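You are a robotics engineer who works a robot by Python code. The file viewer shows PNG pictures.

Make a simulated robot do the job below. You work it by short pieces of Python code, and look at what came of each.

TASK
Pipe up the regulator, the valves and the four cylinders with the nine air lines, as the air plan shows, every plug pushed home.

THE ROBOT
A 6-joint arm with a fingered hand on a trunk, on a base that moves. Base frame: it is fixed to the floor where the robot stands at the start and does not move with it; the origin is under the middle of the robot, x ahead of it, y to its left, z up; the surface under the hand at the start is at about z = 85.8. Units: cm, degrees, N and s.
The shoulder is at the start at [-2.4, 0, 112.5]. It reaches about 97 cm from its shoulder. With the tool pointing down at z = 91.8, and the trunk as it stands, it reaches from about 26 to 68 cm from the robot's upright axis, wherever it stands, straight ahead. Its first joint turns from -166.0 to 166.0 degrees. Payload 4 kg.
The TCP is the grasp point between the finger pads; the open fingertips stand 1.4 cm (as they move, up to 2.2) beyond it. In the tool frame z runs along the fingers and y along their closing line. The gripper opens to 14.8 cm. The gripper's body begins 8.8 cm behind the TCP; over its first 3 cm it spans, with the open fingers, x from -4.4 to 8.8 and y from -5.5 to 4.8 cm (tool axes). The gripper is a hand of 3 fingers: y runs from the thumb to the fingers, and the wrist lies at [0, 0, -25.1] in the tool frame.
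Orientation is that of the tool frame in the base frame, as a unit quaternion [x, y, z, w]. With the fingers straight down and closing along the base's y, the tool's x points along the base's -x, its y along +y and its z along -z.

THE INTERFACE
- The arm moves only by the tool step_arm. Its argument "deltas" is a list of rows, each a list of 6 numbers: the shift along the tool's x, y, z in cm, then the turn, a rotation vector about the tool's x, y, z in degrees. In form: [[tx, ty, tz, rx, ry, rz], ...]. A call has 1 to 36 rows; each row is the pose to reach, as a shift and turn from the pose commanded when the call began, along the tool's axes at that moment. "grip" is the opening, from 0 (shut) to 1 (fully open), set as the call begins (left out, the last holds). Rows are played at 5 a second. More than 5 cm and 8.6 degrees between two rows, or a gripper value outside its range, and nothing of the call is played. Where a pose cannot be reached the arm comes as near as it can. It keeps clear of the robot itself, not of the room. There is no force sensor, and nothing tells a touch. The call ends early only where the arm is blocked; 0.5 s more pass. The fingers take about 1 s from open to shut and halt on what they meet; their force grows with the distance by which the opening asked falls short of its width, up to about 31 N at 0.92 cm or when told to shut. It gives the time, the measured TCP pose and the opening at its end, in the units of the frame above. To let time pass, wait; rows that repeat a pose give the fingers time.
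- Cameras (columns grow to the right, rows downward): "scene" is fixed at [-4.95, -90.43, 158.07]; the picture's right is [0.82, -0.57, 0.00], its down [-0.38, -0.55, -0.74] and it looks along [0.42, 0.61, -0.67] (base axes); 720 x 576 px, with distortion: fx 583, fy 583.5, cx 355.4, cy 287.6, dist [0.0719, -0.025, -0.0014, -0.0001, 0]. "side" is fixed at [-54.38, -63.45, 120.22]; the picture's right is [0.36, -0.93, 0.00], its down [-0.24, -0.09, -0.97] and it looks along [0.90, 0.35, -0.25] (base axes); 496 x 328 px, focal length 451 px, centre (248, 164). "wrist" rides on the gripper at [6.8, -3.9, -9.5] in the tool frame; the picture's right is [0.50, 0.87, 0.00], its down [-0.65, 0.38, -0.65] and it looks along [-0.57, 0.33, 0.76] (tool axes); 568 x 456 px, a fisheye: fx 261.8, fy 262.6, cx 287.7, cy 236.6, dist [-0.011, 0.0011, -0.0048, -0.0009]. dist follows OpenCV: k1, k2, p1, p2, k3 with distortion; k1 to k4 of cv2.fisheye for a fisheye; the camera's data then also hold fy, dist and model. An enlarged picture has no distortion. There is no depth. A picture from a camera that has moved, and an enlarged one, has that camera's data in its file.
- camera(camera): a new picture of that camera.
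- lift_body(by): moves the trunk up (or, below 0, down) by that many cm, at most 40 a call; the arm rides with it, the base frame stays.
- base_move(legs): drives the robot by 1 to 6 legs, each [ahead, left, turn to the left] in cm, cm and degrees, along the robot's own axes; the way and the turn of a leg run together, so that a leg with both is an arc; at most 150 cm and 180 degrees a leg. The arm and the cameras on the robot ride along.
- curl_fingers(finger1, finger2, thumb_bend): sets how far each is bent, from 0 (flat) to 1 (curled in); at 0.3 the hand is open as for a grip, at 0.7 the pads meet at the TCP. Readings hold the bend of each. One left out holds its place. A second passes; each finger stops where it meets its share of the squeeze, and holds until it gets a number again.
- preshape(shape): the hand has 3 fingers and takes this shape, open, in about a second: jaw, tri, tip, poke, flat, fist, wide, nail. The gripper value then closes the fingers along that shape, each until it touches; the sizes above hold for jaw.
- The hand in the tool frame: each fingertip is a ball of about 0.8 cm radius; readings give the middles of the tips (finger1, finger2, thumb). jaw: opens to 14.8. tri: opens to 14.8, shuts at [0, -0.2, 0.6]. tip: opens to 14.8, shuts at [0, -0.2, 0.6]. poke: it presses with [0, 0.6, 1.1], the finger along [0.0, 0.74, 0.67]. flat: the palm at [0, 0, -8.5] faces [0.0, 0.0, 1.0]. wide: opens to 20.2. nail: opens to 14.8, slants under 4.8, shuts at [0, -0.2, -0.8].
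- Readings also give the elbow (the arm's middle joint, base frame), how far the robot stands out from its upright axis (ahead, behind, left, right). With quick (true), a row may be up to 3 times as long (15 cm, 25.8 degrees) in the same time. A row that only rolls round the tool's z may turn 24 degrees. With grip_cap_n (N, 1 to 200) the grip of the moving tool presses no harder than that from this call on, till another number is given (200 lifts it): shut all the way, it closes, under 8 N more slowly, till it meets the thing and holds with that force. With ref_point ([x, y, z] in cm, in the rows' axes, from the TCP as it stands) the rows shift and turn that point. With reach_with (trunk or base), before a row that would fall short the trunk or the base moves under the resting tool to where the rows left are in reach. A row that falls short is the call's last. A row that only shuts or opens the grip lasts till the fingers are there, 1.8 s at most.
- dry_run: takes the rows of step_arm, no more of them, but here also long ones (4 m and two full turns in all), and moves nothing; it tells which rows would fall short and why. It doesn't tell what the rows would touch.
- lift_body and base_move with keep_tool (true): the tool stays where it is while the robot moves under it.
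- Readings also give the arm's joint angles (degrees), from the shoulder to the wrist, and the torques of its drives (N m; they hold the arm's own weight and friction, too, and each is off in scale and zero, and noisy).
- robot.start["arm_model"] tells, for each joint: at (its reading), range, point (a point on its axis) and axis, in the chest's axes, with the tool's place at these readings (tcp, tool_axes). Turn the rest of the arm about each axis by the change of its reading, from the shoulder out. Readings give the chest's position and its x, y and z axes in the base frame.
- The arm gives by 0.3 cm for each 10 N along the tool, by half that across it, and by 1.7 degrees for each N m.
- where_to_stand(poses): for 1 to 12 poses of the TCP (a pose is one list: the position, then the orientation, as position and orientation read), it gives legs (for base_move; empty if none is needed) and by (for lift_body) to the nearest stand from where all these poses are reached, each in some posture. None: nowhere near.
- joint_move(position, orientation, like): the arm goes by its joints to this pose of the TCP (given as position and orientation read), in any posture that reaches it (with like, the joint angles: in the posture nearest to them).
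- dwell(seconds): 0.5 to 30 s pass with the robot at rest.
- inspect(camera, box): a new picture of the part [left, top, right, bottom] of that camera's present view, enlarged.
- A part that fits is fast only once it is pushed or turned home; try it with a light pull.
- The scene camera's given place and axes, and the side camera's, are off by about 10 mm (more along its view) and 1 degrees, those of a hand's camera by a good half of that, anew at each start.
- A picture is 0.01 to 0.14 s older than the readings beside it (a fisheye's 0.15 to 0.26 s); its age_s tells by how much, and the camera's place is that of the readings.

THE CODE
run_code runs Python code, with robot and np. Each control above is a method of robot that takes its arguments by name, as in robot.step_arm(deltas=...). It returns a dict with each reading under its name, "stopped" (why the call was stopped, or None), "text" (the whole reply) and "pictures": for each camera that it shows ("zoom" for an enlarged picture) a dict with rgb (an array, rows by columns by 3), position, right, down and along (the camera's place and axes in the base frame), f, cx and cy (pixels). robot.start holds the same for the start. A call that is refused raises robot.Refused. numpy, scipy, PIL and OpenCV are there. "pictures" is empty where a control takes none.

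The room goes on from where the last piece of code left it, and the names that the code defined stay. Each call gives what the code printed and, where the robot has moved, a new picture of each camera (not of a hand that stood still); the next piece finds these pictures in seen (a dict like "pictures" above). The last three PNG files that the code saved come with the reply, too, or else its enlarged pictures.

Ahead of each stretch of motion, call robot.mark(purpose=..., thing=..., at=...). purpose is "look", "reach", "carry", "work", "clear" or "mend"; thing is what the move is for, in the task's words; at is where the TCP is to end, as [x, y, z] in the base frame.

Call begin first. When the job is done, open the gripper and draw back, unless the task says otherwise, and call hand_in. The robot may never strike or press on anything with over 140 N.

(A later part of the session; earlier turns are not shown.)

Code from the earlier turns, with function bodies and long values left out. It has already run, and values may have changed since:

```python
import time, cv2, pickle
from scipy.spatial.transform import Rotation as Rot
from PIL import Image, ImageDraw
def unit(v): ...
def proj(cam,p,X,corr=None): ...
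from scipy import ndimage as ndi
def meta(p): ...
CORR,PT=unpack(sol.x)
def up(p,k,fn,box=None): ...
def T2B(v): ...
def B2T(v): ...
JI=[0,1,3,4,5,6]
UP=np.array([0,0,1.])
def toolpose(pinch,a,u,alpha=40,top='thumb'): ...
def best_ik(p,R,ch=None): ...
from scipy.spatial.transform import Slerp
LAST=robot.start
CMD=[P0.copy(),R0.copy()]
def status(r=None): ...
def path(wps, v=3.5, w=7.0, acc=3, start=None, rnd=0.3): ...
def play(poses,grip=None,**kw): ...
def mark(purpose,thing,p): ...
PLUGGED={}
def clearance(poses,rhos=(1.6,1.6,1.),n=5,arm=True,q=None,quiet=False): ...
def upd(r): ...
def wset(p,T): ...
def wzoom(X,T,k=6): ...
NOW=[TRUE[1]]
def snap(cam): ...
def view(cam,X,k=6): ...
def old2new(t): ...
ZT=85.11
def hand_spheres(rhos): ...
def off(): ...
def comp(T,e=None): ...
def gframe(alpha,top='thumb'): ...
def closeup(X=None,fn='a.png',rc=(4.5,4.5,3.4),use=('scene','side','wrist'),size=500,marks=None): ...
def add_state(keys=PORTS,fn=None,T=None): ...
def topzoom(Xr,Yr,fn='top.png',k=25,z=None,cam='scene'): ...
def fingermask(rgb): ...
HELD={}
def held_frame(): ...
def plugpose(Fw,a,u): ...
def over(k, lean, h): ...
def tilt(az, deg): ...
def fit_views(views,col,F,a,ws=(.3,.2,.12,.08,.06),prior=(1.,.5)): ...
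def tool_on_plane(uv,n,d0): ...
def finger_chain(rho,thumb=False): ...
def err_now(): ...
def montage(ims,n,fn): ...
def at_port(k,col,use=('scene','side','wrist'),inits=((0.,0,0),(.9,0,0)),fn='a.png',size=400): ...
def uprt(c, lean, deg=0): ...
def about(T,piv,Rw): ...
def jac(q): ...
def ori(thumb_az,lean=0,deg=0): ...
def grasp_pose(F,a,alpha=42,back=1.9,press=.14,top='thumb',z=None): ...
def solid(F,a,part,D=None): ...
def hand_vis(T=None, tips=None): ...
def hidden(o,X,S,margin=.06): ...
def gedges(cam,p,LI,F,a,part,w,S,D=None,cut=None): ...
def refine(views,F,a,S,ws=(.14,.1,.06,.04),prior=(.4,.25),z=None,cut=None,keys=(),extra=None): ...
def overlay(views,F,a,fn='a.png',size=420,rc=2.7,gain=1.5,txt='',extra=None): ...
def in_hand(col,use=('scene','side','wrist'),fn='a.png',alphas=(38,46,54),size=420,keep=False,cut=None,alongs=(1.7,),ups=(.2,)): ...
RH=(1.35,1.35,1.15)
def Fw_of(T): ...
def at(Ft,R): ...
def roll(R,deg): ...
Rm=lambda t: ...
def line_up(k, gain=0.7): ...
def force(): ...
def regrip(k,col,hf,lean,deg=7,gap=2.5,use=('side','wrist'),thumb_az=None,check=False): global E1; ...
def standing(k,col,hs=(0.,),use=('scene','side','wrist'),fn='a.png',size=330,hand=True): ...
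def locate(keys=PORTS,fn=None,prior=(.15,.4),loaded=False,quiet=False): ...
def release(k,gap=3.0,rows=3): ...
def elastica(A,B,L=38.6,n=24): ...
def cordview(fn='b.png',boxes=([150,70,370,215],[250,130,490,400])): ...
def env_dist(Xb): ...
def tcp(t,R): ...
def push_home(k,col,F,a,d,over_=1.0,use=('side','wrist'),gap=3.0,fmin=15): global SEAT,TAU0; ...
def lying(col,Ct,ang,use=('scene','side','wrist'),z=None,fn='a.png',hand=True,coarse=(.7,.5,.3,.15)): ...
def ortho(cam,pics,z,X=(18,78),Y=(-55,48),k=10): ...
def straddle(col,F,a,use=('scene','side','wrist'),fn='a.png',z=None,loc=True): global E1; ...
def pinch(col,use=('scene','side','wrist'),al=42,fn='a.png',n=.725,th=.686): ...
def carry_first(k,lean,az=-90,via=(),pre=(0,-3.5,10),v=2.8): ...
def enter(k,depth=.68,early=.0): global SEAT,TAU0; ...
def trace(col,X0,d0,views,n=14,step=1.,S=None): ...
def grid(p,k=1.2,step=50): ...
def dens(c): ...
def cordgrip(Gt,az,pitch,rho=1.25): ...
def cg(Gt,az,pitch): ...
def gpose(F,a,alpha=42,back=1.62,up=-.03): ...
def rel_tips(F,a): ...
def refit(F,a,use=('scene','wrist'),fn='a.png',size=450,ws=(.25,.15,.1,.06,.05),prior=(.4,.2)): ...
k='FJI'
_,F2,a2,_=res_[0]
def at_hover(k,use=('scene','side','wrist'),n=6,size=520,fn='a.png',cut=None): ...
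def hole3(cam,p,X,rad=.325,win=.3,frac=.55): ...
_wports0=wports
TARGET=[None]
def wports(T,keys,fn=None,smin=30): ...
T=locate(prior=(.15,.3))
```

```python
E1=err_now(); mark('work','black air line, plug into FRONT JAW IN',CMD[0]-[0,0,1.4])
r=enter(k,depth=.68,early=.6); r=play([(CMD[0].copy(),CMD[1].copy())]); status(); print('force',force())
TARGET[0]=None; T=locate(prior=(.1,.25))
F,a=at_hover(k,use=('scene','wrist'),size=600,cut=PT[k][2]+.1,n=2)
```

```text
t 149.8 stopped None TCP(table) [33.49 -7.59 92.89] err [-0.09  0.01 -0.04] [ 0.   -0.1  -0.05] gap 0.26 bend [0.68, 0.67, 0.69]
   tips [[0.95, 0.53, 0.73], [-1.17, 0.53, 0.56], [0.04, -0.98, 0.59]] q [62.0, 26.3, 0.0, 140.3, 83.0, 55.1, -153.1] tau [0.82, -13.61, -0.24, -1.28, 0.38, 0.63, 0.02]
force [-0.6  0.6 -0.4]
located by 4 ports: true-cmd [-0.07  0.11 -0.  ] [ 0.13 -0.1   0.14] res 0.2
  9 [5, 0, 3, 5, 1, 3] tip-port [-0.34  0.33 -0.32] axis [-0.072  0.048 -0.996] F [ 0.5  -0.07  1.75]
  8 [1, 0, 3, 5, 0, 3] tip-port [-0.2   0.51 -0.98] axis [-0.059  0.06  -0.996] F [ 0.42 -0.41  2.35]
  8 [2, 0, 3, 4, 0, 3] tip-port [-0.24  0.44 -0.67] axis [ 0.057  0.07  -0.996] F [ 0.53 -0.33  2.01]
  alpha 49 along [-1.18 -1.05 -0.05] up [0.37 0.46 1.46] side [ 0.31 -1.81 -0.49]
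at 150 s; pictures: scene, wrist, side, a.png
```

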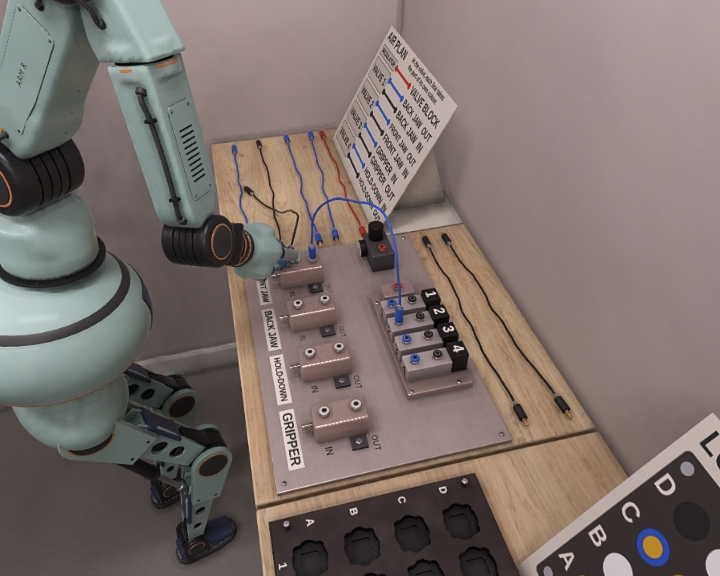

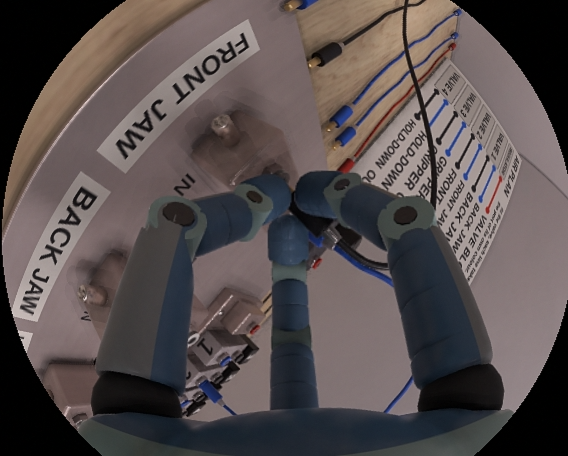

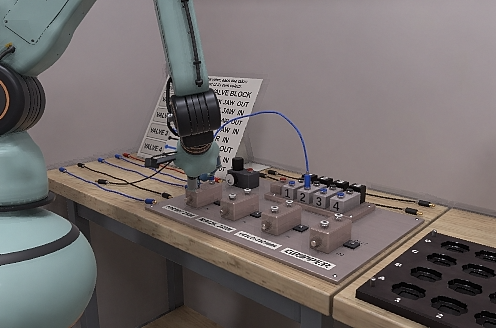

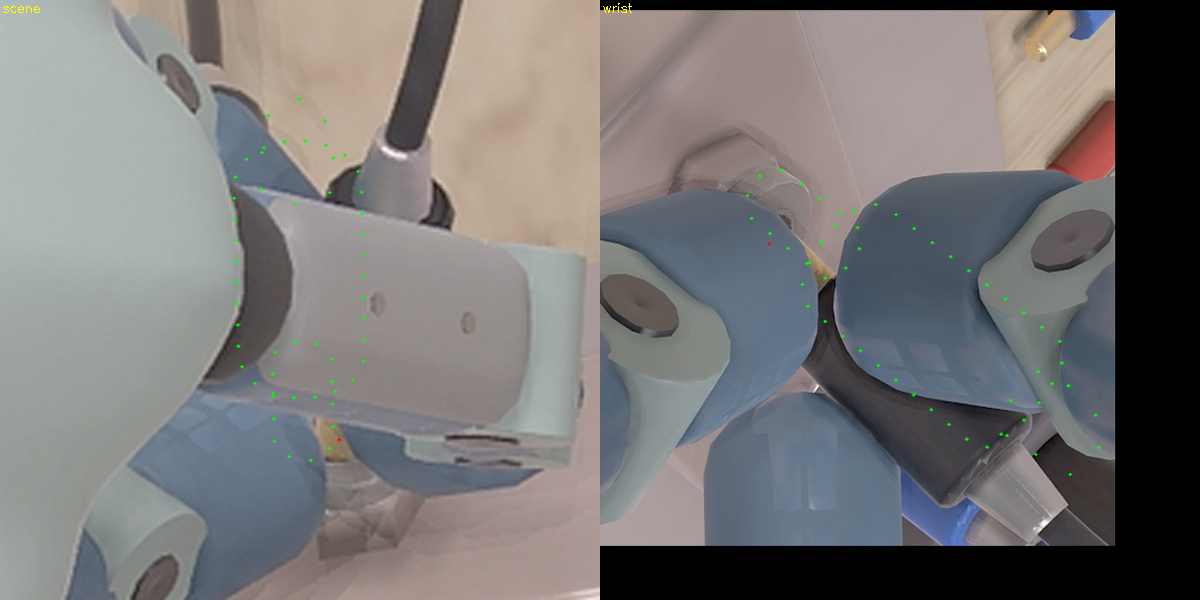

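```python
views=[(cam,view(cam,PT[k]+[0,0,1.8],6 if cam!='wrist' else 4.5)) for cam in('scene','side','wrist')]; S=hand_vis(); rs=[]
for d in(-.1,.2,.5):
  for tx,ty in((.15,0),(.3,0),(.15,.15),(.3,.15),(.2,-.12),(.2,.3)):
    ai=-unit(T2B([tx,ty,1])); F1,a1,inf=refine(views,PT[k]-[0,0,d]-ai*1.19,ai,S,ws=(.25,.16,.1,.07,.05),prior=(.3,.15),cut=PT[k][2]+.1); rs.append((inf['score'],F1,a1,inf['n']))
rs.sort(key=lambda t:-t[0])
for s_,F1,a1,nn in rs[:5]: print('  %.0f'%s_,nn,'tip-port',B2T(F1+a1*1.19-PT[k]).round(2),'axis',B2T(a1).round(3),'F',((F1-T[0])@T[1]).round(2))
_,F,a,_=rs[0]; overlay(views,F,a,'a.png',590,rc=3.4,gain=1.8,extra=PT[k][None]); rel_tips(F,a)
```

```text
35 [7, 0, 6, 2, 0, 0, 11, 2, 15] tip-port [-0.13 -0.07 -0.28] axis [-0.246  0.08  -0.966] F [-0.09  0.04  1.7 ]
  35 [7, 0, 6, 2, 0, 0, 11, 1, 15] tip-port [-0.14 -0.08 -0.28] axis [-0.247  0.078 -0.966] F [-0.09  0.04  1.69]
  34 [7, 0, 6, 2, 0, 0, 11, 1, 15] tip-port [-0.16 -0.1  -0.28] axis [-0.252  0.073 -0.965] F [-0.09  0.03  1.68]
  17 [10, 3, 4, 0, 3, 0, 8, 0, 9] tip-port [ 0.06 -0.65  0.  ] axis [-0.149 -0.148 -0.978] F [-0.31  0.2   1.36]
  17 [10, 0, 4, 1, 0, 0, 4, 0, 9] tip-port [ 0.33 -0.29 -0.34] axis [-0.077 -0.119 -0.99 ] F [-0.24  0.19  1.86]
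tips along [-0.93 -1.08  0.2 ] side [ 0.13 -1.11 -1.21] up [ 1.17 -0.55  0.89] z [93.   92.71 91.84]
at 150 s; pictures: a.png
```

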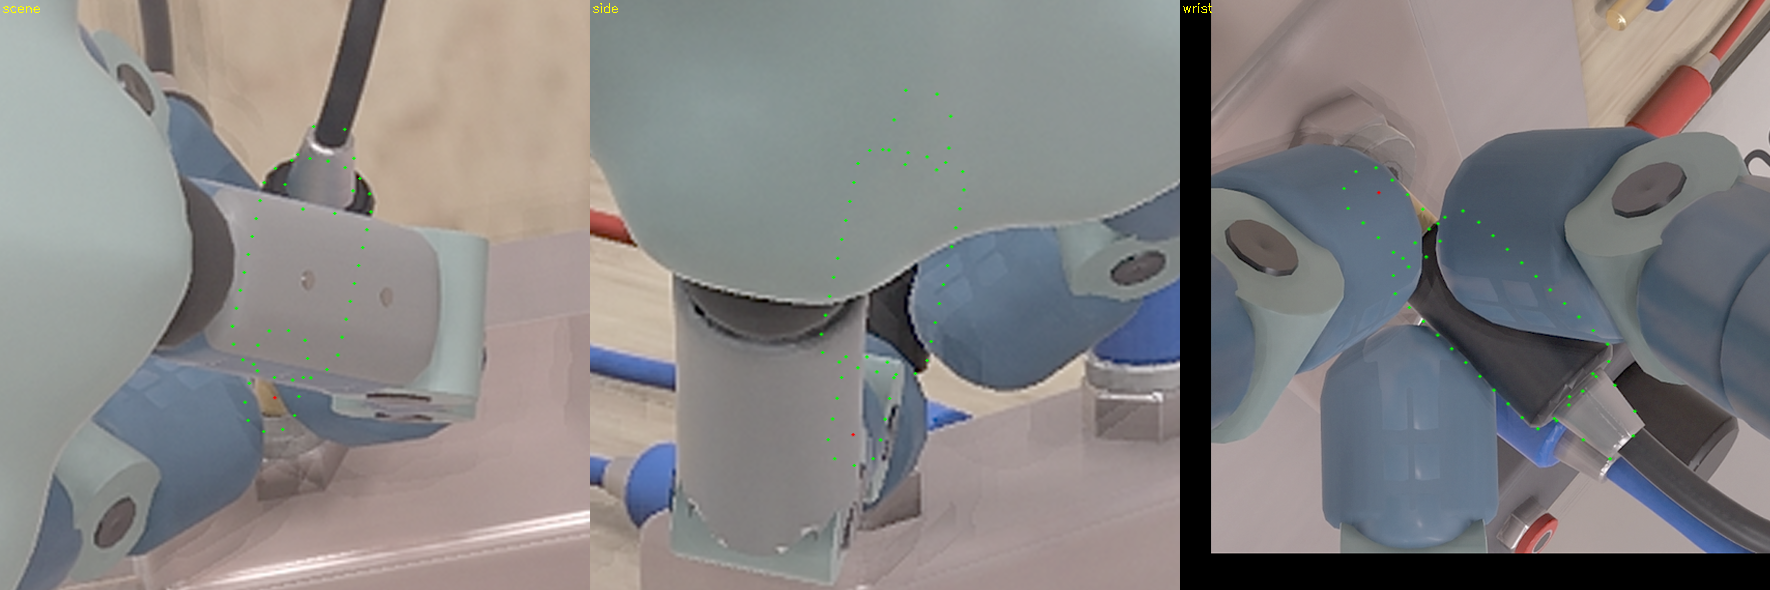

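```python
rv=np.cross(a,-UP); piv=PT[k]-[0,0,.1]; c=F-a*1.0
def swing(t,fr=.7,dz=0):
    Rf=Rot.from_rotvec(rv*t).as_matrix(); Rp=Rot.from_rotvec(rv*t*fr).as_matrix(); c1=piv+Rf@(c-piv)
    return c1+Rp@(CMD[0]-c)-[0,0,dz],Rp@CMD[1]
ps=[swing(.25),swing(.55),swing(.85,dz=.03),swing(1.,dz=.08),swing(1.,dz=.15)]; ps+=[ps[-1]]*3; clearance(ps,(1.2,1.2,1.),n=3)
r=play(ps); status(); print('force',force()); T=locate(prior=(.1,.25))
def in_port(k,use=('scene','side','wrist'),ds=(.2,.45,.7),tl=((0,0),(.12,0),(-.12,0),(0,.12),(0,-.12)),size=520,fn='a.png'):
    T=NOW[0]; views=[(cam,view(cam,PT[k]+[0,0,1.8],6 if cam!='wrist' else 4.5)) for cam in use]; S=hand_vis(); rs=[]
    def extra(F1,a1): q=F1+a1*((F1[2]-PT[k][2]+.15)/-a1[2])-PT[k]; return q[:2]/.08
    for d in ds:
        for tx,ty in tl:
            ai=-unit(T2B([tx,ty,1])); F1,a1,inf=refine(views,PT[k]-[0,0,d]-ai*1.19,ai,S,ws=(.2,.12,.07,.05),prior=(.3,.15),cut=PT[k][2]+.1,extra=extra); rs.append((inf['score'],F1,a1,inf['n']))
    rs.sort(key=lambda t:-t[0])
    for s_,F1,a1,nn in rs[:3]: print('  %.0f'%s_,nn,'tip-port',B2T(F1+a1*1.19-PT[k]).round(2),'axis',B2T(a1).round(3))
    _,F,a,_=rs[0]; overlay(views,F,a,fn,size,rc=3.4,gain=1.8,extra=PT[k][None]); return F,a
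F,a=in_port(k,size=590)
```

```text
8 rows; clear: [(0.31, 'portFJI', 'f2_0', 4), (0.63, 'FJ', 'f2_1', 7), (2.82, 'plugFJO', 'f1_1', 0)]
   ik err 0.17 qmin [  62.   27.    0.  142.   86.   56. -172.] qmax [  64.   28.    0.  145.   93.   59. -158.] max step 6.0 end [  64.   28.    0.  145.   93.   59. -172.]
t 151.5 stopped None TCP(table) [33.15 -7.44 92.79] err [ 0.07 -0.    0.09] [0.28 0.17 0.09] gap 0.37 bend [0.67, 0.68, 0.69]
   tips [[1.07, 0.52, 0.73], [-0.84, 0.77, 0.76], [0.04, -0.98, 0.59]] q [64.2, 28.5, 0.0, 145.0, 92.8, 59.0, -172.2] tau [0.72, -13.69, -0.38, 0.46, 0.05, 0.64, 0.01]
force [ 2.3  0.6 -1.6]
located by 3 ports: true-cmd [ 0.03 -0.01  0.04] [0.22 0.07 0.24] res 0.7
  37 [15, 0, 10, 0, 0, 0, 13, 6, 5] tip-port [ 0.01 -0.05 -0.28] axis [-0.073 -0.185 -0.98 ]
  29 [16, 0, 8, 0, 0, 0, 8, 5, 8] tip-port [ 0.02  0.06 -0.06] axis [-0.064 -0.049 -0.997]
  17 [5, 0, 5, 0, 0, 0, 7, 3, 5] tip-port [ 0.05 -0.07 -0.67] axis [ 0.018 -0.139 -0.99 ]
at 152 s; pictures: scene, wrist, side, a.png
```

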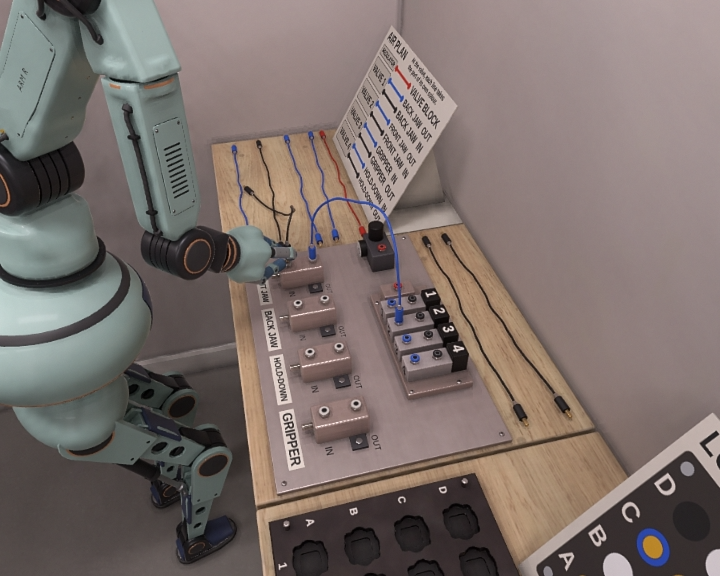

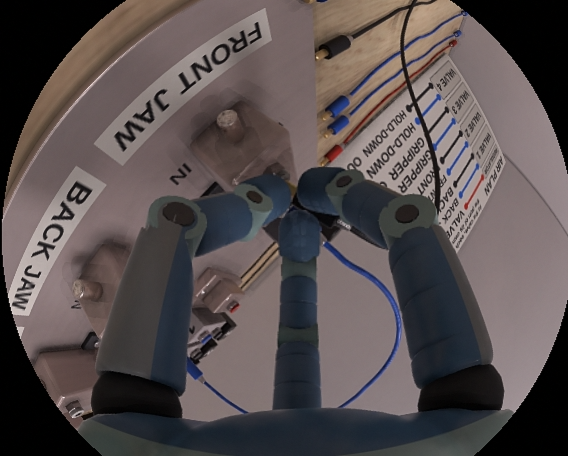

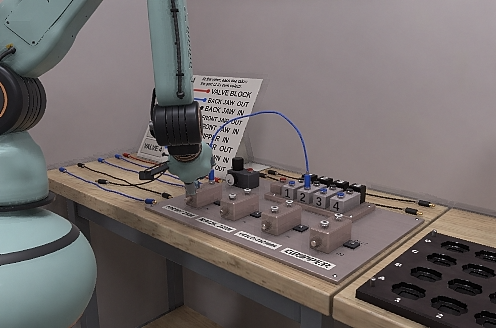

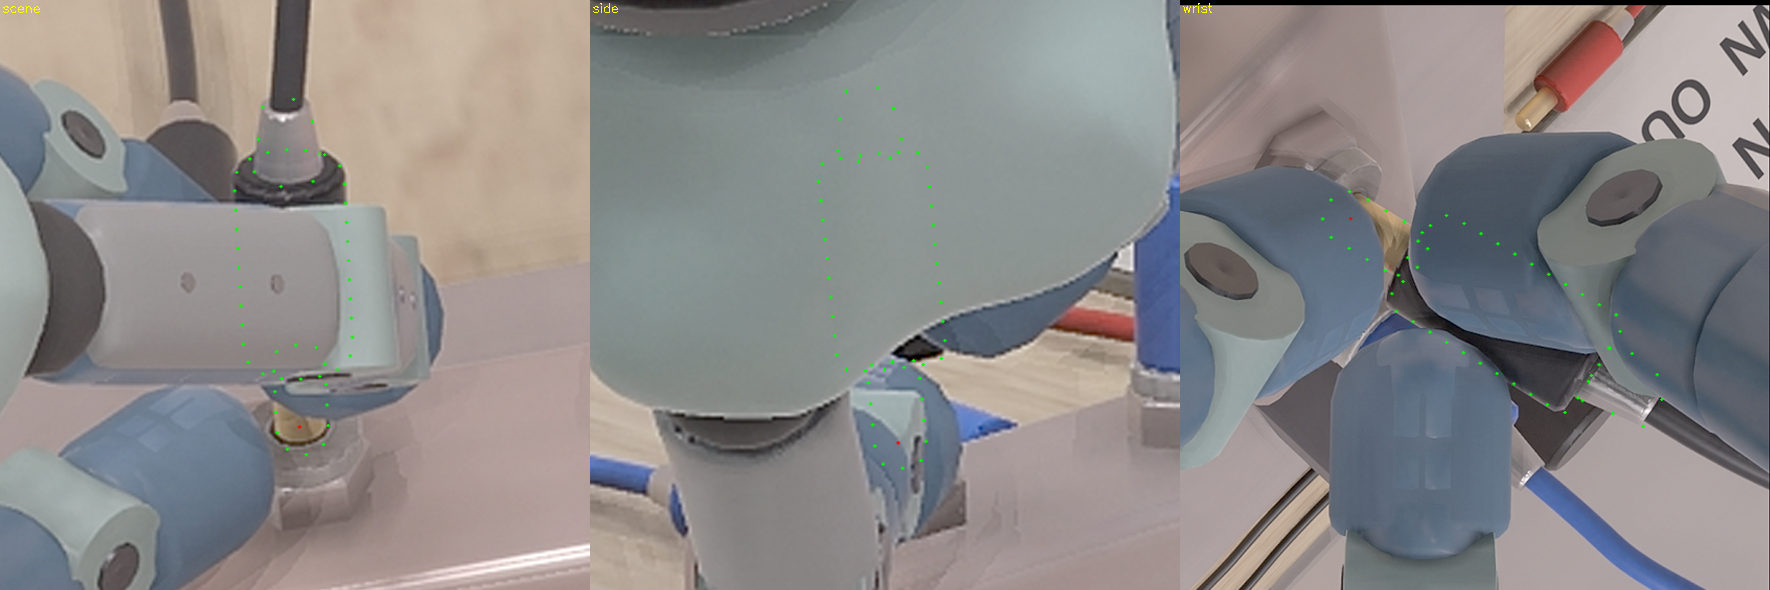

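```python
E1=err_now(); hf=.91
c=PT[k]+[0,0,hf+1.45]+((F-a*1.45)-PT[k])*[.7,.7,0]; R=ori(-142,-135,7); g=(c-R[:,2]*.6,R)
mid=(CMD[0]+(g[0]-CMD[0])*[.45,.45,.55],Slerp([0,1],Rot.from_matrix([CMD[1],g[1]]))(.25).as_matrix())
ps=[(CMD[0].copy(),CMD[1].copy())]+path([mid,g],v=1.,w=8.3,acc=1.2); clearance(ps,(2.05,)*3,n=3)
S_,N_=hand_spheres((2.05,)*3)
for p,R_ in ps:
    X=p+S_[:,:3]@R_.T; s=np.clip((F-X)@a,0,2.4); dd=np.linalg.norm(X-(F-np.outer(s,a)),axis=1)-.625-S_[:,3]; print([round(float(dd[15*i:15*i+15].min()),2) for i in range(3)],end=' ')
mark('work','black air line, plug into FRONT JAW IN',g[0])
r=play(ps+[g,g],grip=2.5/14.8); status(); T=locate(prior=(.15,.3))
F,a=in_port(k,size=590,ds=(.3,.5),tl=((0,0),(.15,0),(-.15,0),(0,.18),(0,-.15)))
```

```text
8 rows; clear: [(-0.17, 'FJ', 'f2_0', 0), (0.4, 'cordV2b', 'f1_9', 7), (0.5, 'portFJI', 'f2_0', 2)]
   ik err 0.17 qmin [  34.   11.    0.  133.   23.   26. -172.] qmax [ 64.  28.   0. 145.  94.  59. -71.] max step 26.0 end [ 34.  12.   0. 133.  23.  27. -71.]
[0.33, 0.74, 1.33] [0.23, 0.65, 1.09] [0.12, 0.55, 0.69] [0.16, 0.54, 0.57] [0.27, 0.57, 0.53] [0.37, 0.61, 0.54] [0.43, 0.63, 0.62] [0.44, 0.62, 0.67] t 154.7 stopped None TCP(table) [34.34 -6.18 93.87] err [ 0.01 -0.02 -0.02] [ 0.08 -0.12 -0.09] gap 2.56 bend [0.63, 0.63, 0.63]
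   tips [[1.79, 0.96, 0.58], [-1.76, 1.07, 0.57], [-0.06, -2.08, 0.56]] q [34.4, 11.4, 0.0, 133.1, 23.0, 27.3, -71.1] tau [0.41, -12.0, -0.09, -2.84, 0.21, 0.05, -0.07]
located by 7 ports: true-cmd [-0.07  0.01  0.04] [ 0.16 -0.02 -0.1 ] res 0.4
  144 [62, 13, 10, 31, 15, 7, 63, 3, 6] tip-port [ 0.01 -0.05 -0.21] axis [-0.117 -0.173 -0.978]
  85 [60, 9, 7, 31, 13, 0, 30, 1, 4] tip-port [ 0.01  0.2  -0.22] axis [-0.114 -0.019 -0.993]
  85 [61, 9, 8, 31, 13, 2, 32, 1, 3] tip-port [ 0.    0.17 -0.22] axis [-0.116 -0.04  -0.992]
at 155 s; pictures: scene, wrist, side, a.png
```

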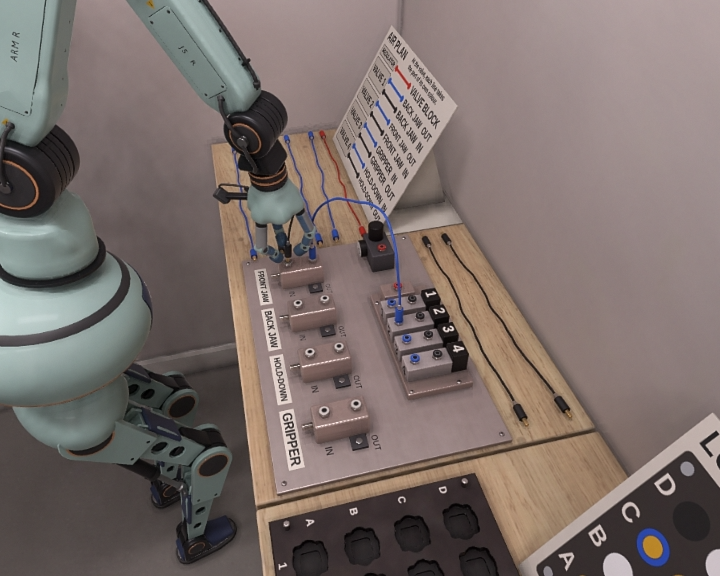

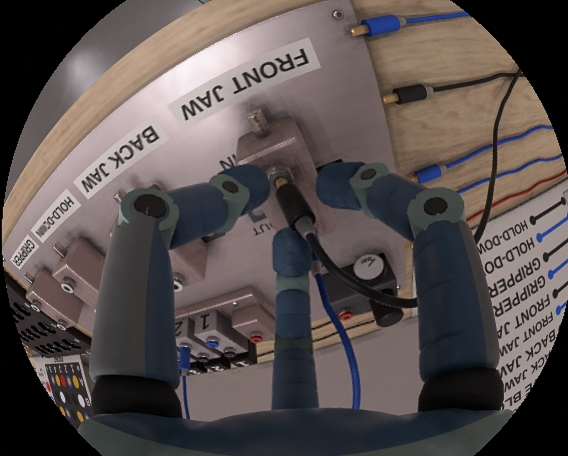

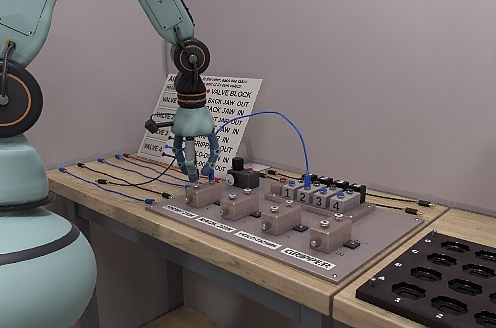

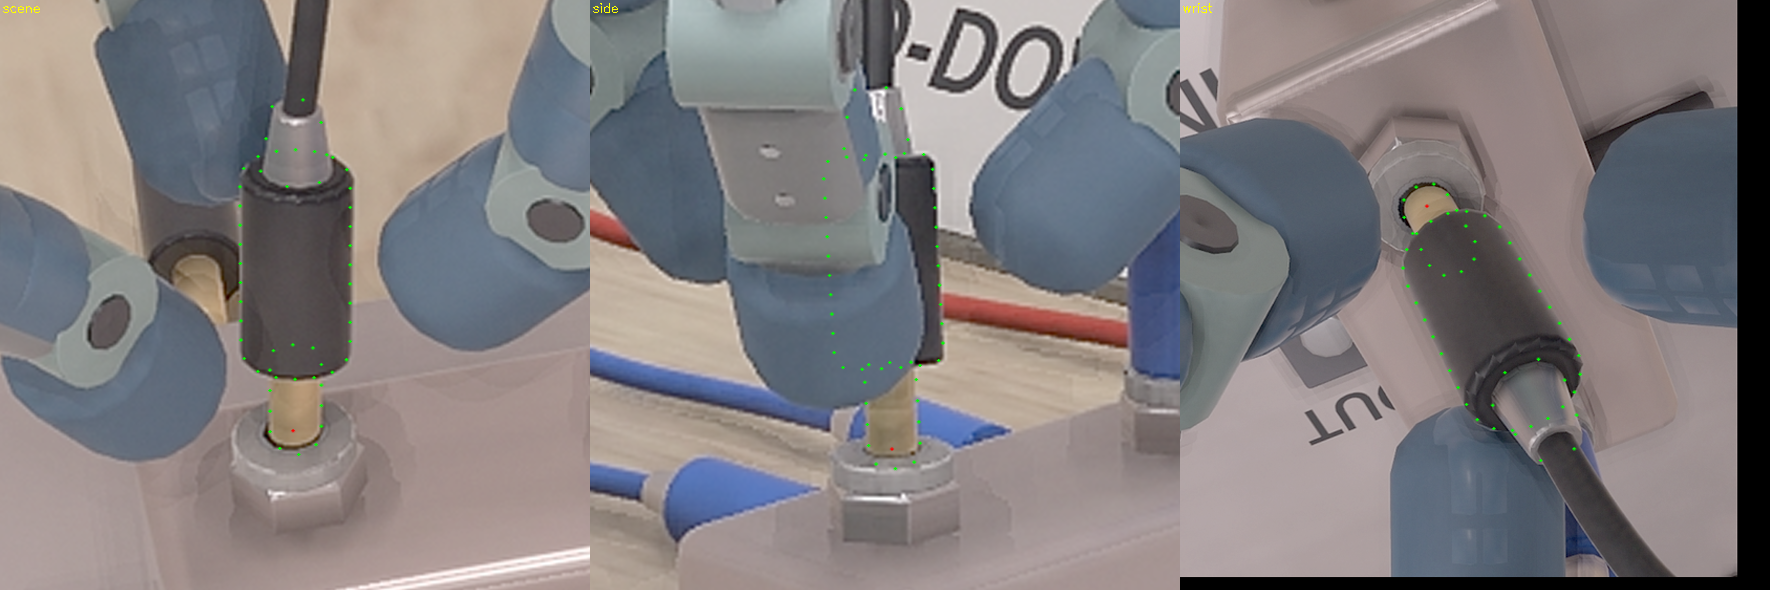

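```python
d=(F-a*1.5)-(T[0]+T[1][:,2]*.6); print(B2T(d).round(2))
def push_home(k,col,F,a,d,over_=1.15,use=('scene','side','wrist'),gap=3.0,fmin=17,half=.6):
    global SEAT,TAU0
    hf=F[2]-PT[k][2]; c=F-a*1.5; back=(PT[k]-c)*[1,1,0]; p0=CMD[0]+d*[1,1,0]; R=CMD[1].copy(); TAU0=np.array(LAST['joint torques'])[JI]
    play([(p0+back*(1-half),R)]*2,grip=0); tot=hf+over_; n=int(np.ceil(tot/.36)); print('   held',LAST['fingertips'])
    play([(p0+back,R)]+[(p0+back-[0,0,tot*(i+1)/n],R) for i in range(n)]+[(p0+back-[0,0,tot],R)]); SEAT=(p0+back-[0,0,hf],R)
    f=force(); print('   push force',f,'tips',LAST['fingertips'])
    if f[2]<fmin:
        play([(CMD[0]-[0,0,.35],R)]*2); print('   more:',force(),LAST['fingertips'])
    release(k,gap); PLUGGED[k]=col; T=locate(quiet=True); return standing(k,col,(0.,.2),use,size=450)
F,a=push_home(k,'k',F,a,d)
```

```text
[0.25 0.1  0.01]
   held [[1.21, 0.68, 0.69], [-1.21, 0.66, 0.61], [0.02, -1.15, 0.67]]
   push force [-3.6  1.1 22.2] tips [[1.03, 0.6, 0.49], [-1.0, 0.46, 0.44], [0.02, -0.88, 0.47]]
FJI face - port [ 0.03  0.04 -0.05] axis [-0.015  0.002 -1.   ] [61, 0, 6, 16, 0, 6, 62, 0, 6] score 116
at 160 s; pictures: scene, wrist, side, a.png
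```

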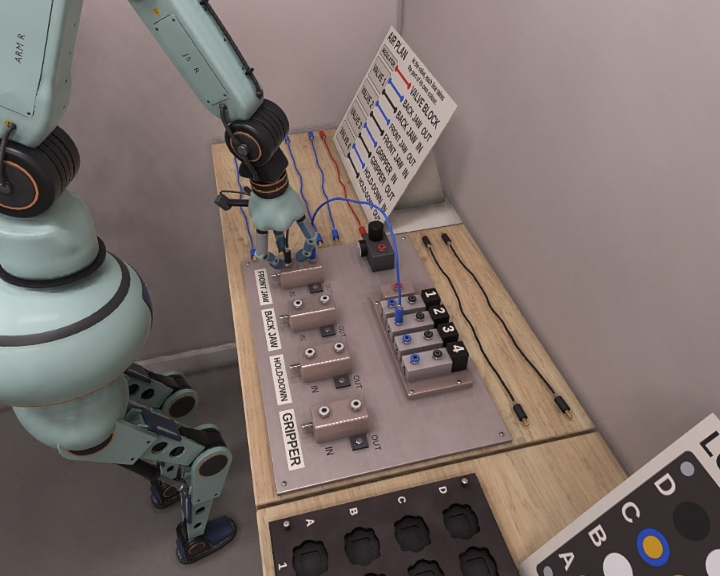

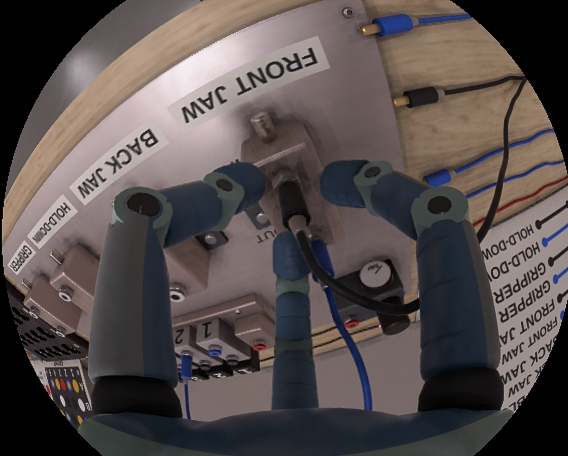

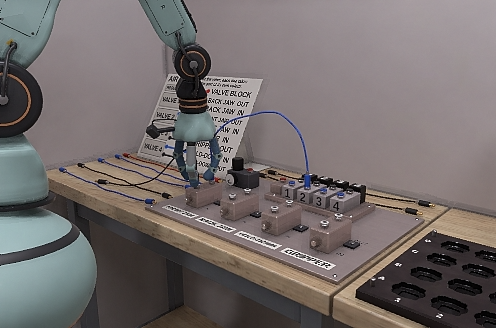

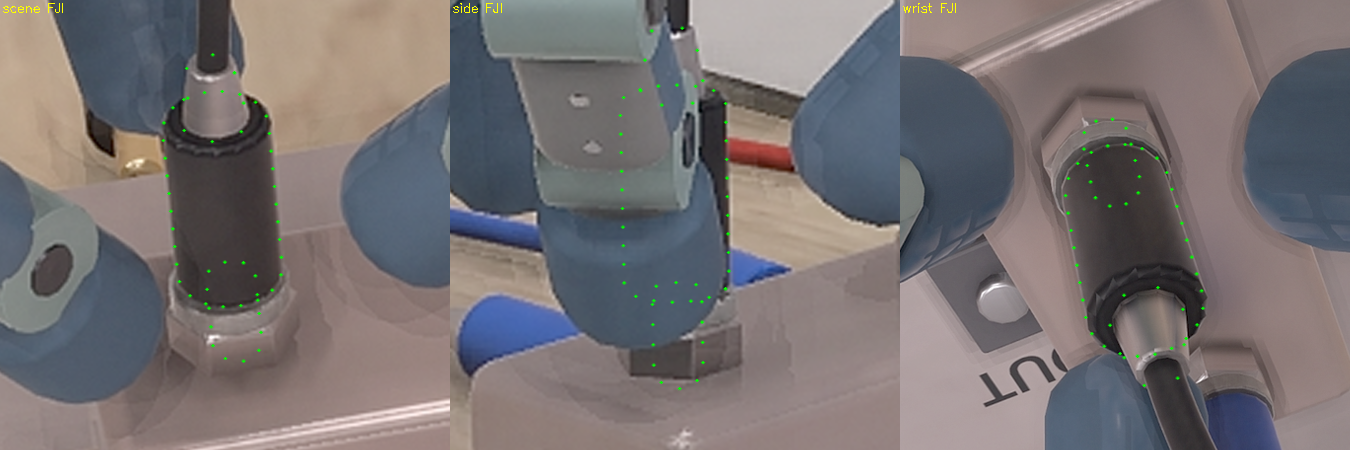

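```python
cordview('b.png',boxes=([60,90,300,215],[200,120,420,300]))
up(seen['wrist'],2,'c.png')
```

```text
at 160 s; pictures: b.png, c.png
```

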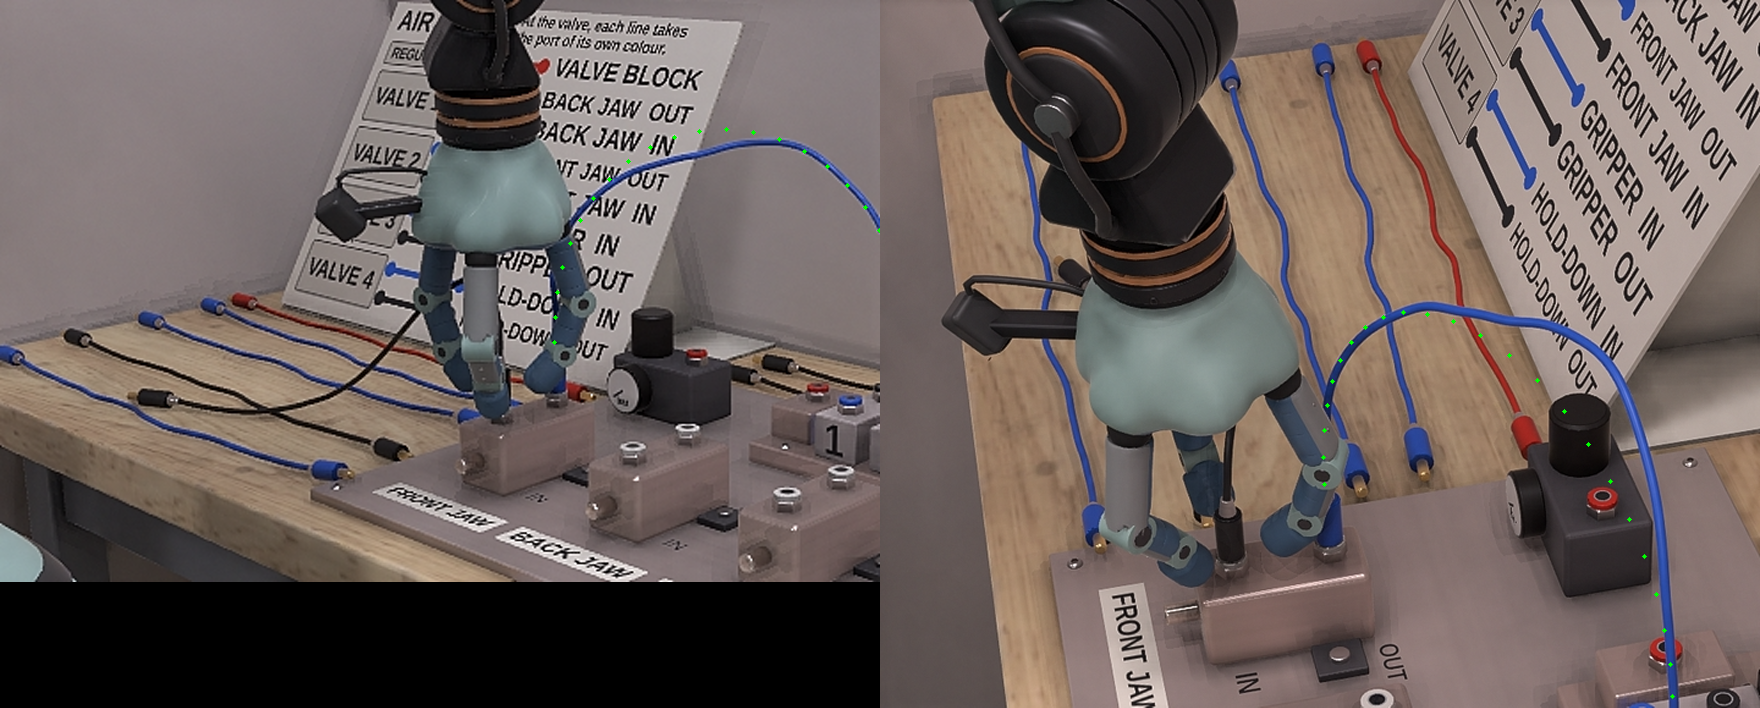

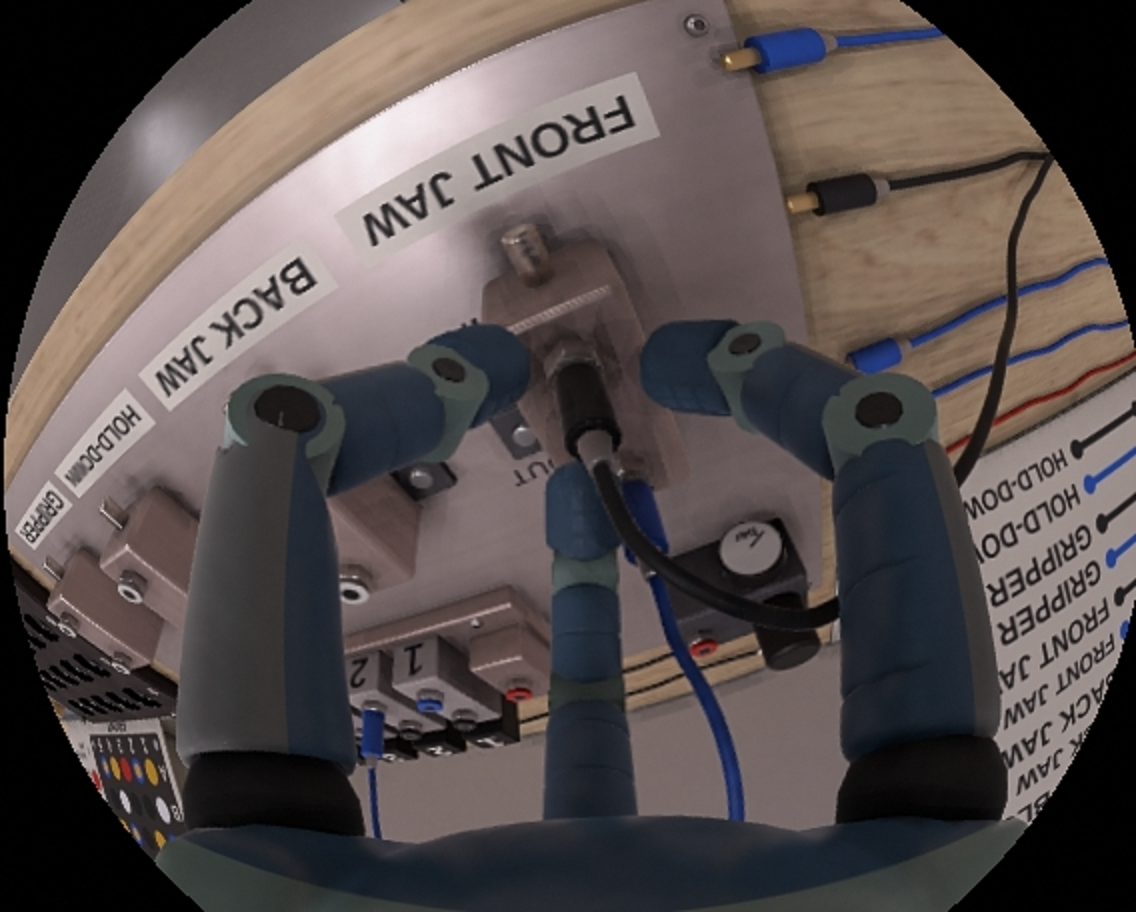

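```python
HN=dict(F=np.array([0,-.47,1.95]),a=unit(np.array([0,-.69,.72])))
def scan(k,leans=range(-180,180,15),h=.8):
    sv=dict(HELD); HELD.update(HN)
    for lean in leans:
        T_=over(k,lean,h); q,e=best_ik(*T_); b,_=clearance([T_],RH,arm=False,quiet=True); bb=sorted([(v[0],kk,v[1]) for kk,v in b.items() if kk!='port'+k])[:3]
        print(k,lean,'ik',e,q[JI].astype(int).tolist(),bb)
    HELD.update(sv)
scan('V2k')
```

```text
V2k -180 ik 0.0 [55, 32, 116, 113, 30, -138] [(-1.37, 'plugV2b', 'f2_4'), (0.3, 'cordV2b', 'f2_4'), (0.7, 'portV2b', 'f2_2')]
V2k -165 ik 0.0 [59, 35, 109, 91, 39, -131] [(-0.51, 'plugV2b', 'f2_4'), (0.36, 'cordV2b', 'f0_12'), (0.77, 'portV2b', 'f2_2')]
V2k -150 ik 0.0 [62, 40, 100, 75, 49, -129] [(-0.11, 'cordV2b', 'f0_10'), (0.33, 'plugV2b', 'f2_3'), (1.04, 'portV2b', 'f2_2')]
V2k -135 ik 0.0 [63, 45, 89, 63, 60, -128] [(-0.42, 'cordV2b', 'f0_9'), (1.04, 'plugV2b', 'f0_3'), (1.04, 'portV3b', 'f2_5')]
V2k -120 ik 0.0 [63, 51, 76, 53, 72, -130] [(-0.88, 'cordV2b', 'f0_7'), (0.41, 'plugV2b', 'f0_4'), (1.11, 'portV3b', 'f2_5')]
V2k -105 ik 0.0 [61, 58, 60, 45, 84, -132] [(-0.5, 'cordV2b', 'f0_5'), (0.0, 'plugV2b', 'f0_4'), (0.92, 'portV3k', 'f2_3')]
V2k -90 ik 0.0 [59, 67, 41, 39, 99, -134] [(0.02, 'cordV2b', 'f0_4'), (0.07, 'plugV2b', 'f0_4'), (0.82, 'portV3k', 'f2_3')]
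V2k -75 ik 0.83 [57, 80, 12, 36, 115, -136] [(0.56, 'plugV2b', 'f0_4'), (0.6, 'cordV2b', 'f0_4'), (0.92, 'portV3k', 'f2_3')]
V2k -60 ik 2.74 [54, 78, 16, 28, 115, -149] [(0.75, 'sol', 'f2_2'), (1.14, 'plugV2b', 'f0_1'), (1.29, 'cordV2b', 'f0_3')]
V2k -45 ik 4.11 [51, 76, 18, 19, 115, -162] [(0.59, 'sol', 'f2_2'), (0.78, 'wall', 'wrist'), (1.36, 'valves', 'f2_0')]
V2k -30 ik 4.92 [47, 75, 18, 10, 115, -172] [(-2.13, 'wall', 'wrist'), (0.5, 'sol', 'f2_1'), (1.36, 'valves', 'f2_0')]
V2k -15 ik 4.7 [43, 74, 18, -1, 115, 171] [(-3.96, 'wall', 'wrist'), (0.47, 'sol', 'f2_1'), (1.36, 'valves', 'f2_0')]
V2k 0 ik 3.86 [40, 75, 17, -11, 115, 157] [(-4.59, 'wall', 'wrist'), (0.47, 'sol', 'f2_1'), (1.36, 'valves', 'f2_0')]
V2k 15 ik 2.37 [36, 77, 14, -20, 115, 144] [(-3.96, 'wall', 'wrist'), (0.47, 'sol', 'f2_1'), (1.36, 'valves', 'f2_0')]
V2k 30 ik 0.38 [34, 78, 12, -27, 114, 132] [(-2.13, 'wall', 'wrist'), (0.5, 'sol', 'f2_1'), (1.36, 'valves', 'f2_0')]
V2k 45 ik 0.0 [31, 62, 45, -31, 93, 130] [(0.59, 'sol', 'f2_2'), (0.78, 'wall', 'wrist'), (1.36, 'valves', 'f2_0')]
V2k 60 ik 0.0 [29, 54, 64, -37, 78, 127] [(0.75, 'sol', 'f2_2'), (1.14, 'plugV2b', 'f1_1'), (1.23, 'cordV2b', 'f1_4')]
V2k 75 ik 0.0 [28, 47, 79, -45, 64, 125] [(0.54, 'cordV2b', 'f1_4'), (0.56, 'plugV2b', 'f1_4'), (0.92, 'portV1k', 'f2_3')]
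V2k 90 ik 0.0 [28, 41, 91, -55, 51, 124] [(-0.04, 'cordV2b', 'f1_5'), (0.07, 'plugV2b', 'f1_4'), (0.82, 'portV1k', 'f2_3')]
V2k 105 ik 0.0 [29, 36, 102, -69, 39, 126] [(-0.79, 'cordV2b', 'f1_6'), (0.0, 'plugV2b', 'f1_4'), (0.92, 'portV1k', 'f2_3')]
V2k 120 ik 0.0 [32, 32, 111, -91, 28, 133] [(-1.19, 'cordV2b', 'wrist'), (0.41, 'plugV2b', 'f1_4'), (1.11, 'portV1b', 'f2_5')]
V2k 135 ik 0.0 [37, 30, 117, -125, 20, 152] [(-3.09, 'cordV2b', 'wrist'), (1.04, 'plugV2b', 'f1_3'), (1.05, 'portV1b', 'f2_5')]
V2k 150 ik 0.86 [41, 29, 120, -161, 17, 172] [(-1.66, 'cordV2b', 'palm'), (0.33, 'plugV2b', 'f2_3'), (1.04, 'portV2b', 'f2_2')]
V2k 165 ik 0.0 [49, 30, 120, 144, 22, -151] [(-0.85, 'cordV2b', 'palm'), (-0.51, 'plugV2b', 'f2_4'), (0.77, 'portV2b', 'f2_2')]
at 160 s; pictures: none, as the robot has not moved
```

```python
FB,aB=lying('k',(30.6,27.2),125,use=('side',),fn='a.png',hand=False)
def gpose(F,a,alpha=42,back=1.7,up=.1,yaw=0):
    a=unit(a); x=unit(np.cross(a,UP)); u=np.cross(x,a); Rz=Rot.from_euler('z',yaw,degrees=True).as_matrix(); return toolpose(F-a*back+u*up,Rz@a,Rz@u,alpha)
gp=gpose(FB,aB); hov=(gp[0]+[0,0,2.3]-aB*.6,gp[1]); print(best_ik(*gp))
p0=CMD[0].copy()
W=[(p0+T2B([-.2,-.1,3.2]),CMD[1].copy()),(p0+T2B([-2.2,0,8]),ori(-150,-135,6)),(T2B([30.5,9,101]),ori(175,-60,14)),(T2B([31,20,95]),ori(138,-52,36)),hov]
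ps=path(W,v=4,w=8); clearance(ps,(2.05,)*3,n=5);
```

```text
front [29.56 27.76 85.74] dir 110.8 [60, 20, 5] score 54
(array([  7.,  37.,   0., 123.,  73.,  52.,  16.]), 0.0)
20 rows; clear: [(0.59, 'plugFJI', 'f0_0', 0), (0.63, 'cordV2b', 'f1_9', 1), (0.85, 'plugFJO', 'f1_4', 0), (1.28, 'portFJI', 'f2_0', 0), (1.71, 'FJ', 'f2_0', 0)]
   ik err 0.00 qmin [  8.   0.   0. 119.  15.  27. -72.] qmax [ 36.  34.   0. 133.  70.  56.  23.] max step 12.0 end [  8.  34.   0. 123.  70.  53.  19.]
at 160 s; pictures: a.png
```

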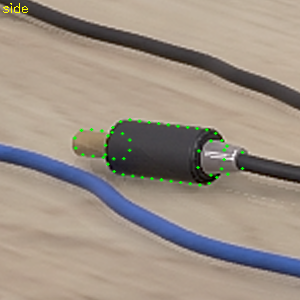

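```python
mark('reach','black air line, its second plug',gp[0])
r=play(ps[:4]); r=play(ps[4:]+[hov,hov],grip=2.4/14.8) if False else r
r=play(ps[4:]+[hov,hov],grip=2.4/14.8); status(); E1=(np.zeros(3),np.eye(3)); T=locate(prior=(.15,.3))
FB,aB=lying('k',B2T(FB-aB*1.2)[:2],115,use=('scene','side','wrist'))
```

```text
t 164.7 stopped None TCP(table) [30.17 25.68 89.1 ] err [-0.17 -0.02 -0.05] [0.17 0.11 0.24] gap 2.53 bend [0.64, 0.64, 0.63]
   tips [[1.73, 1.02, 0.58], [-1.7, 1.0, 0.48], [-0.01, -2.03, 0.61]] q [7.9, 33.7, 0.0, 123.7, 70.6, 53.0, 18.6] tau [-1.25, -17.05, -0.54, -0.89, 0.32, 0.69, -0.08]
located by 0 ports: true-cmd [-0.08 -0.01 -0.02] [0. 0. 0.] res None
front [29.67 27.6  85.71] dir 113.4 [29, 0, 2, 40, 24, 8, 33, 28, 9] score 93
at 165 s; pictures: scene, wrist, side, a.png
```

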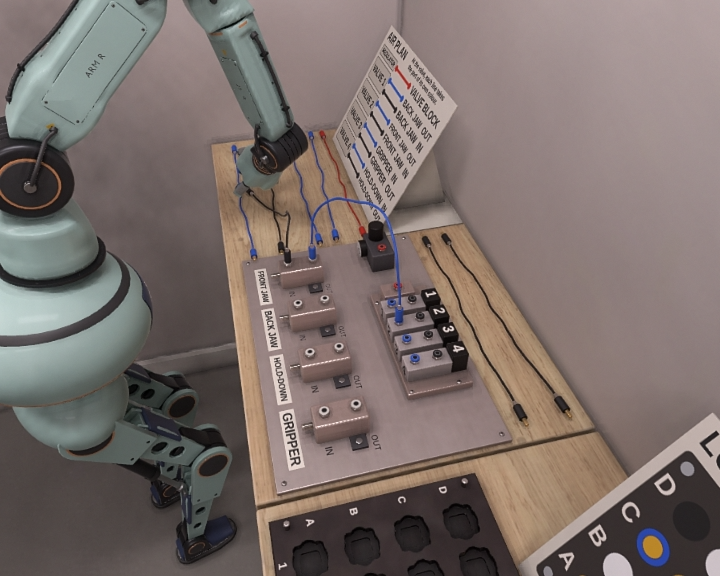

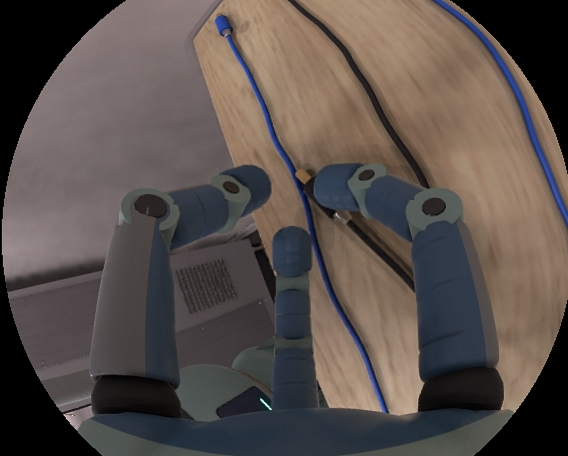

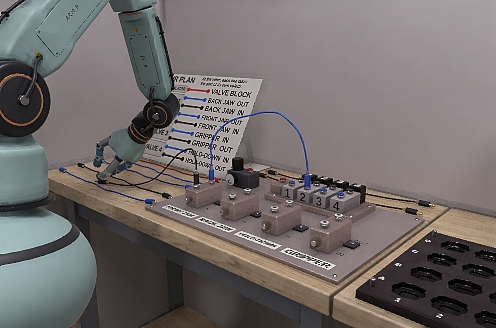

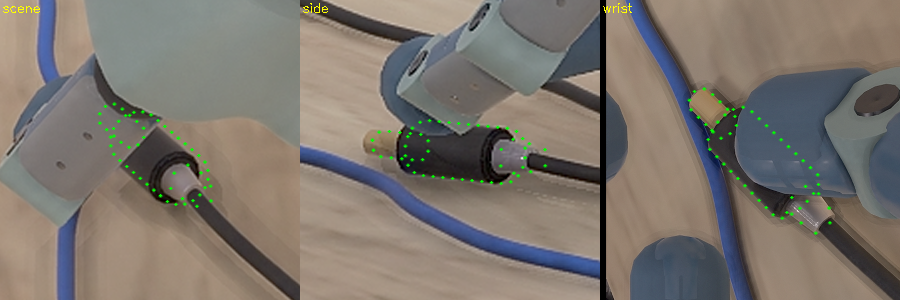

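```python
Fw,aw=lying('k',B2T(FB-aB*1.2)[:2],113,use=('wrist',),fn=None)
def plan_view(F,a,gp,rho=2.0,fn='a.png',r=6,k=60,z=None,cam='wrist'):
    c=B2T(F-a*1.2); z=ZT+.2 if z is None else z; X=(np.floor(c[0]-r),np.ceil(c[0]+r)); Y=(np.floor(c[1]-r),np.ceil(c[1]+r))
    p=view(cam,F-a*1.2,2.2 if cam=='wrist' else 6); im=ortho(cam,[p],z,X=X,Y=Y,k=k); S,N=hand_spheres((rho,rho,1.))
    for s,n in zip(S,N):
        q=B2T(gp[0]+gp[1]@s[:3])
        if q[2]-s[3]<z+1.2: cv2.circle(im,(int((Y[1]-q[1])*k),int((X[1]-q[0])*k)),int(s[3]*k),(0,255,0) if q[2]-s[3]<z+.25 else (255,255,0),1)
    Image.fromarray(im).save(fn)
gp=gpose(Fw,aw); plan_view(Fw,aw,gp)
```

```text
front [29.68 27.59 85.73] dir 113.4 [33, 28, 9] score 57
at 165 s; pictures: a.png
```

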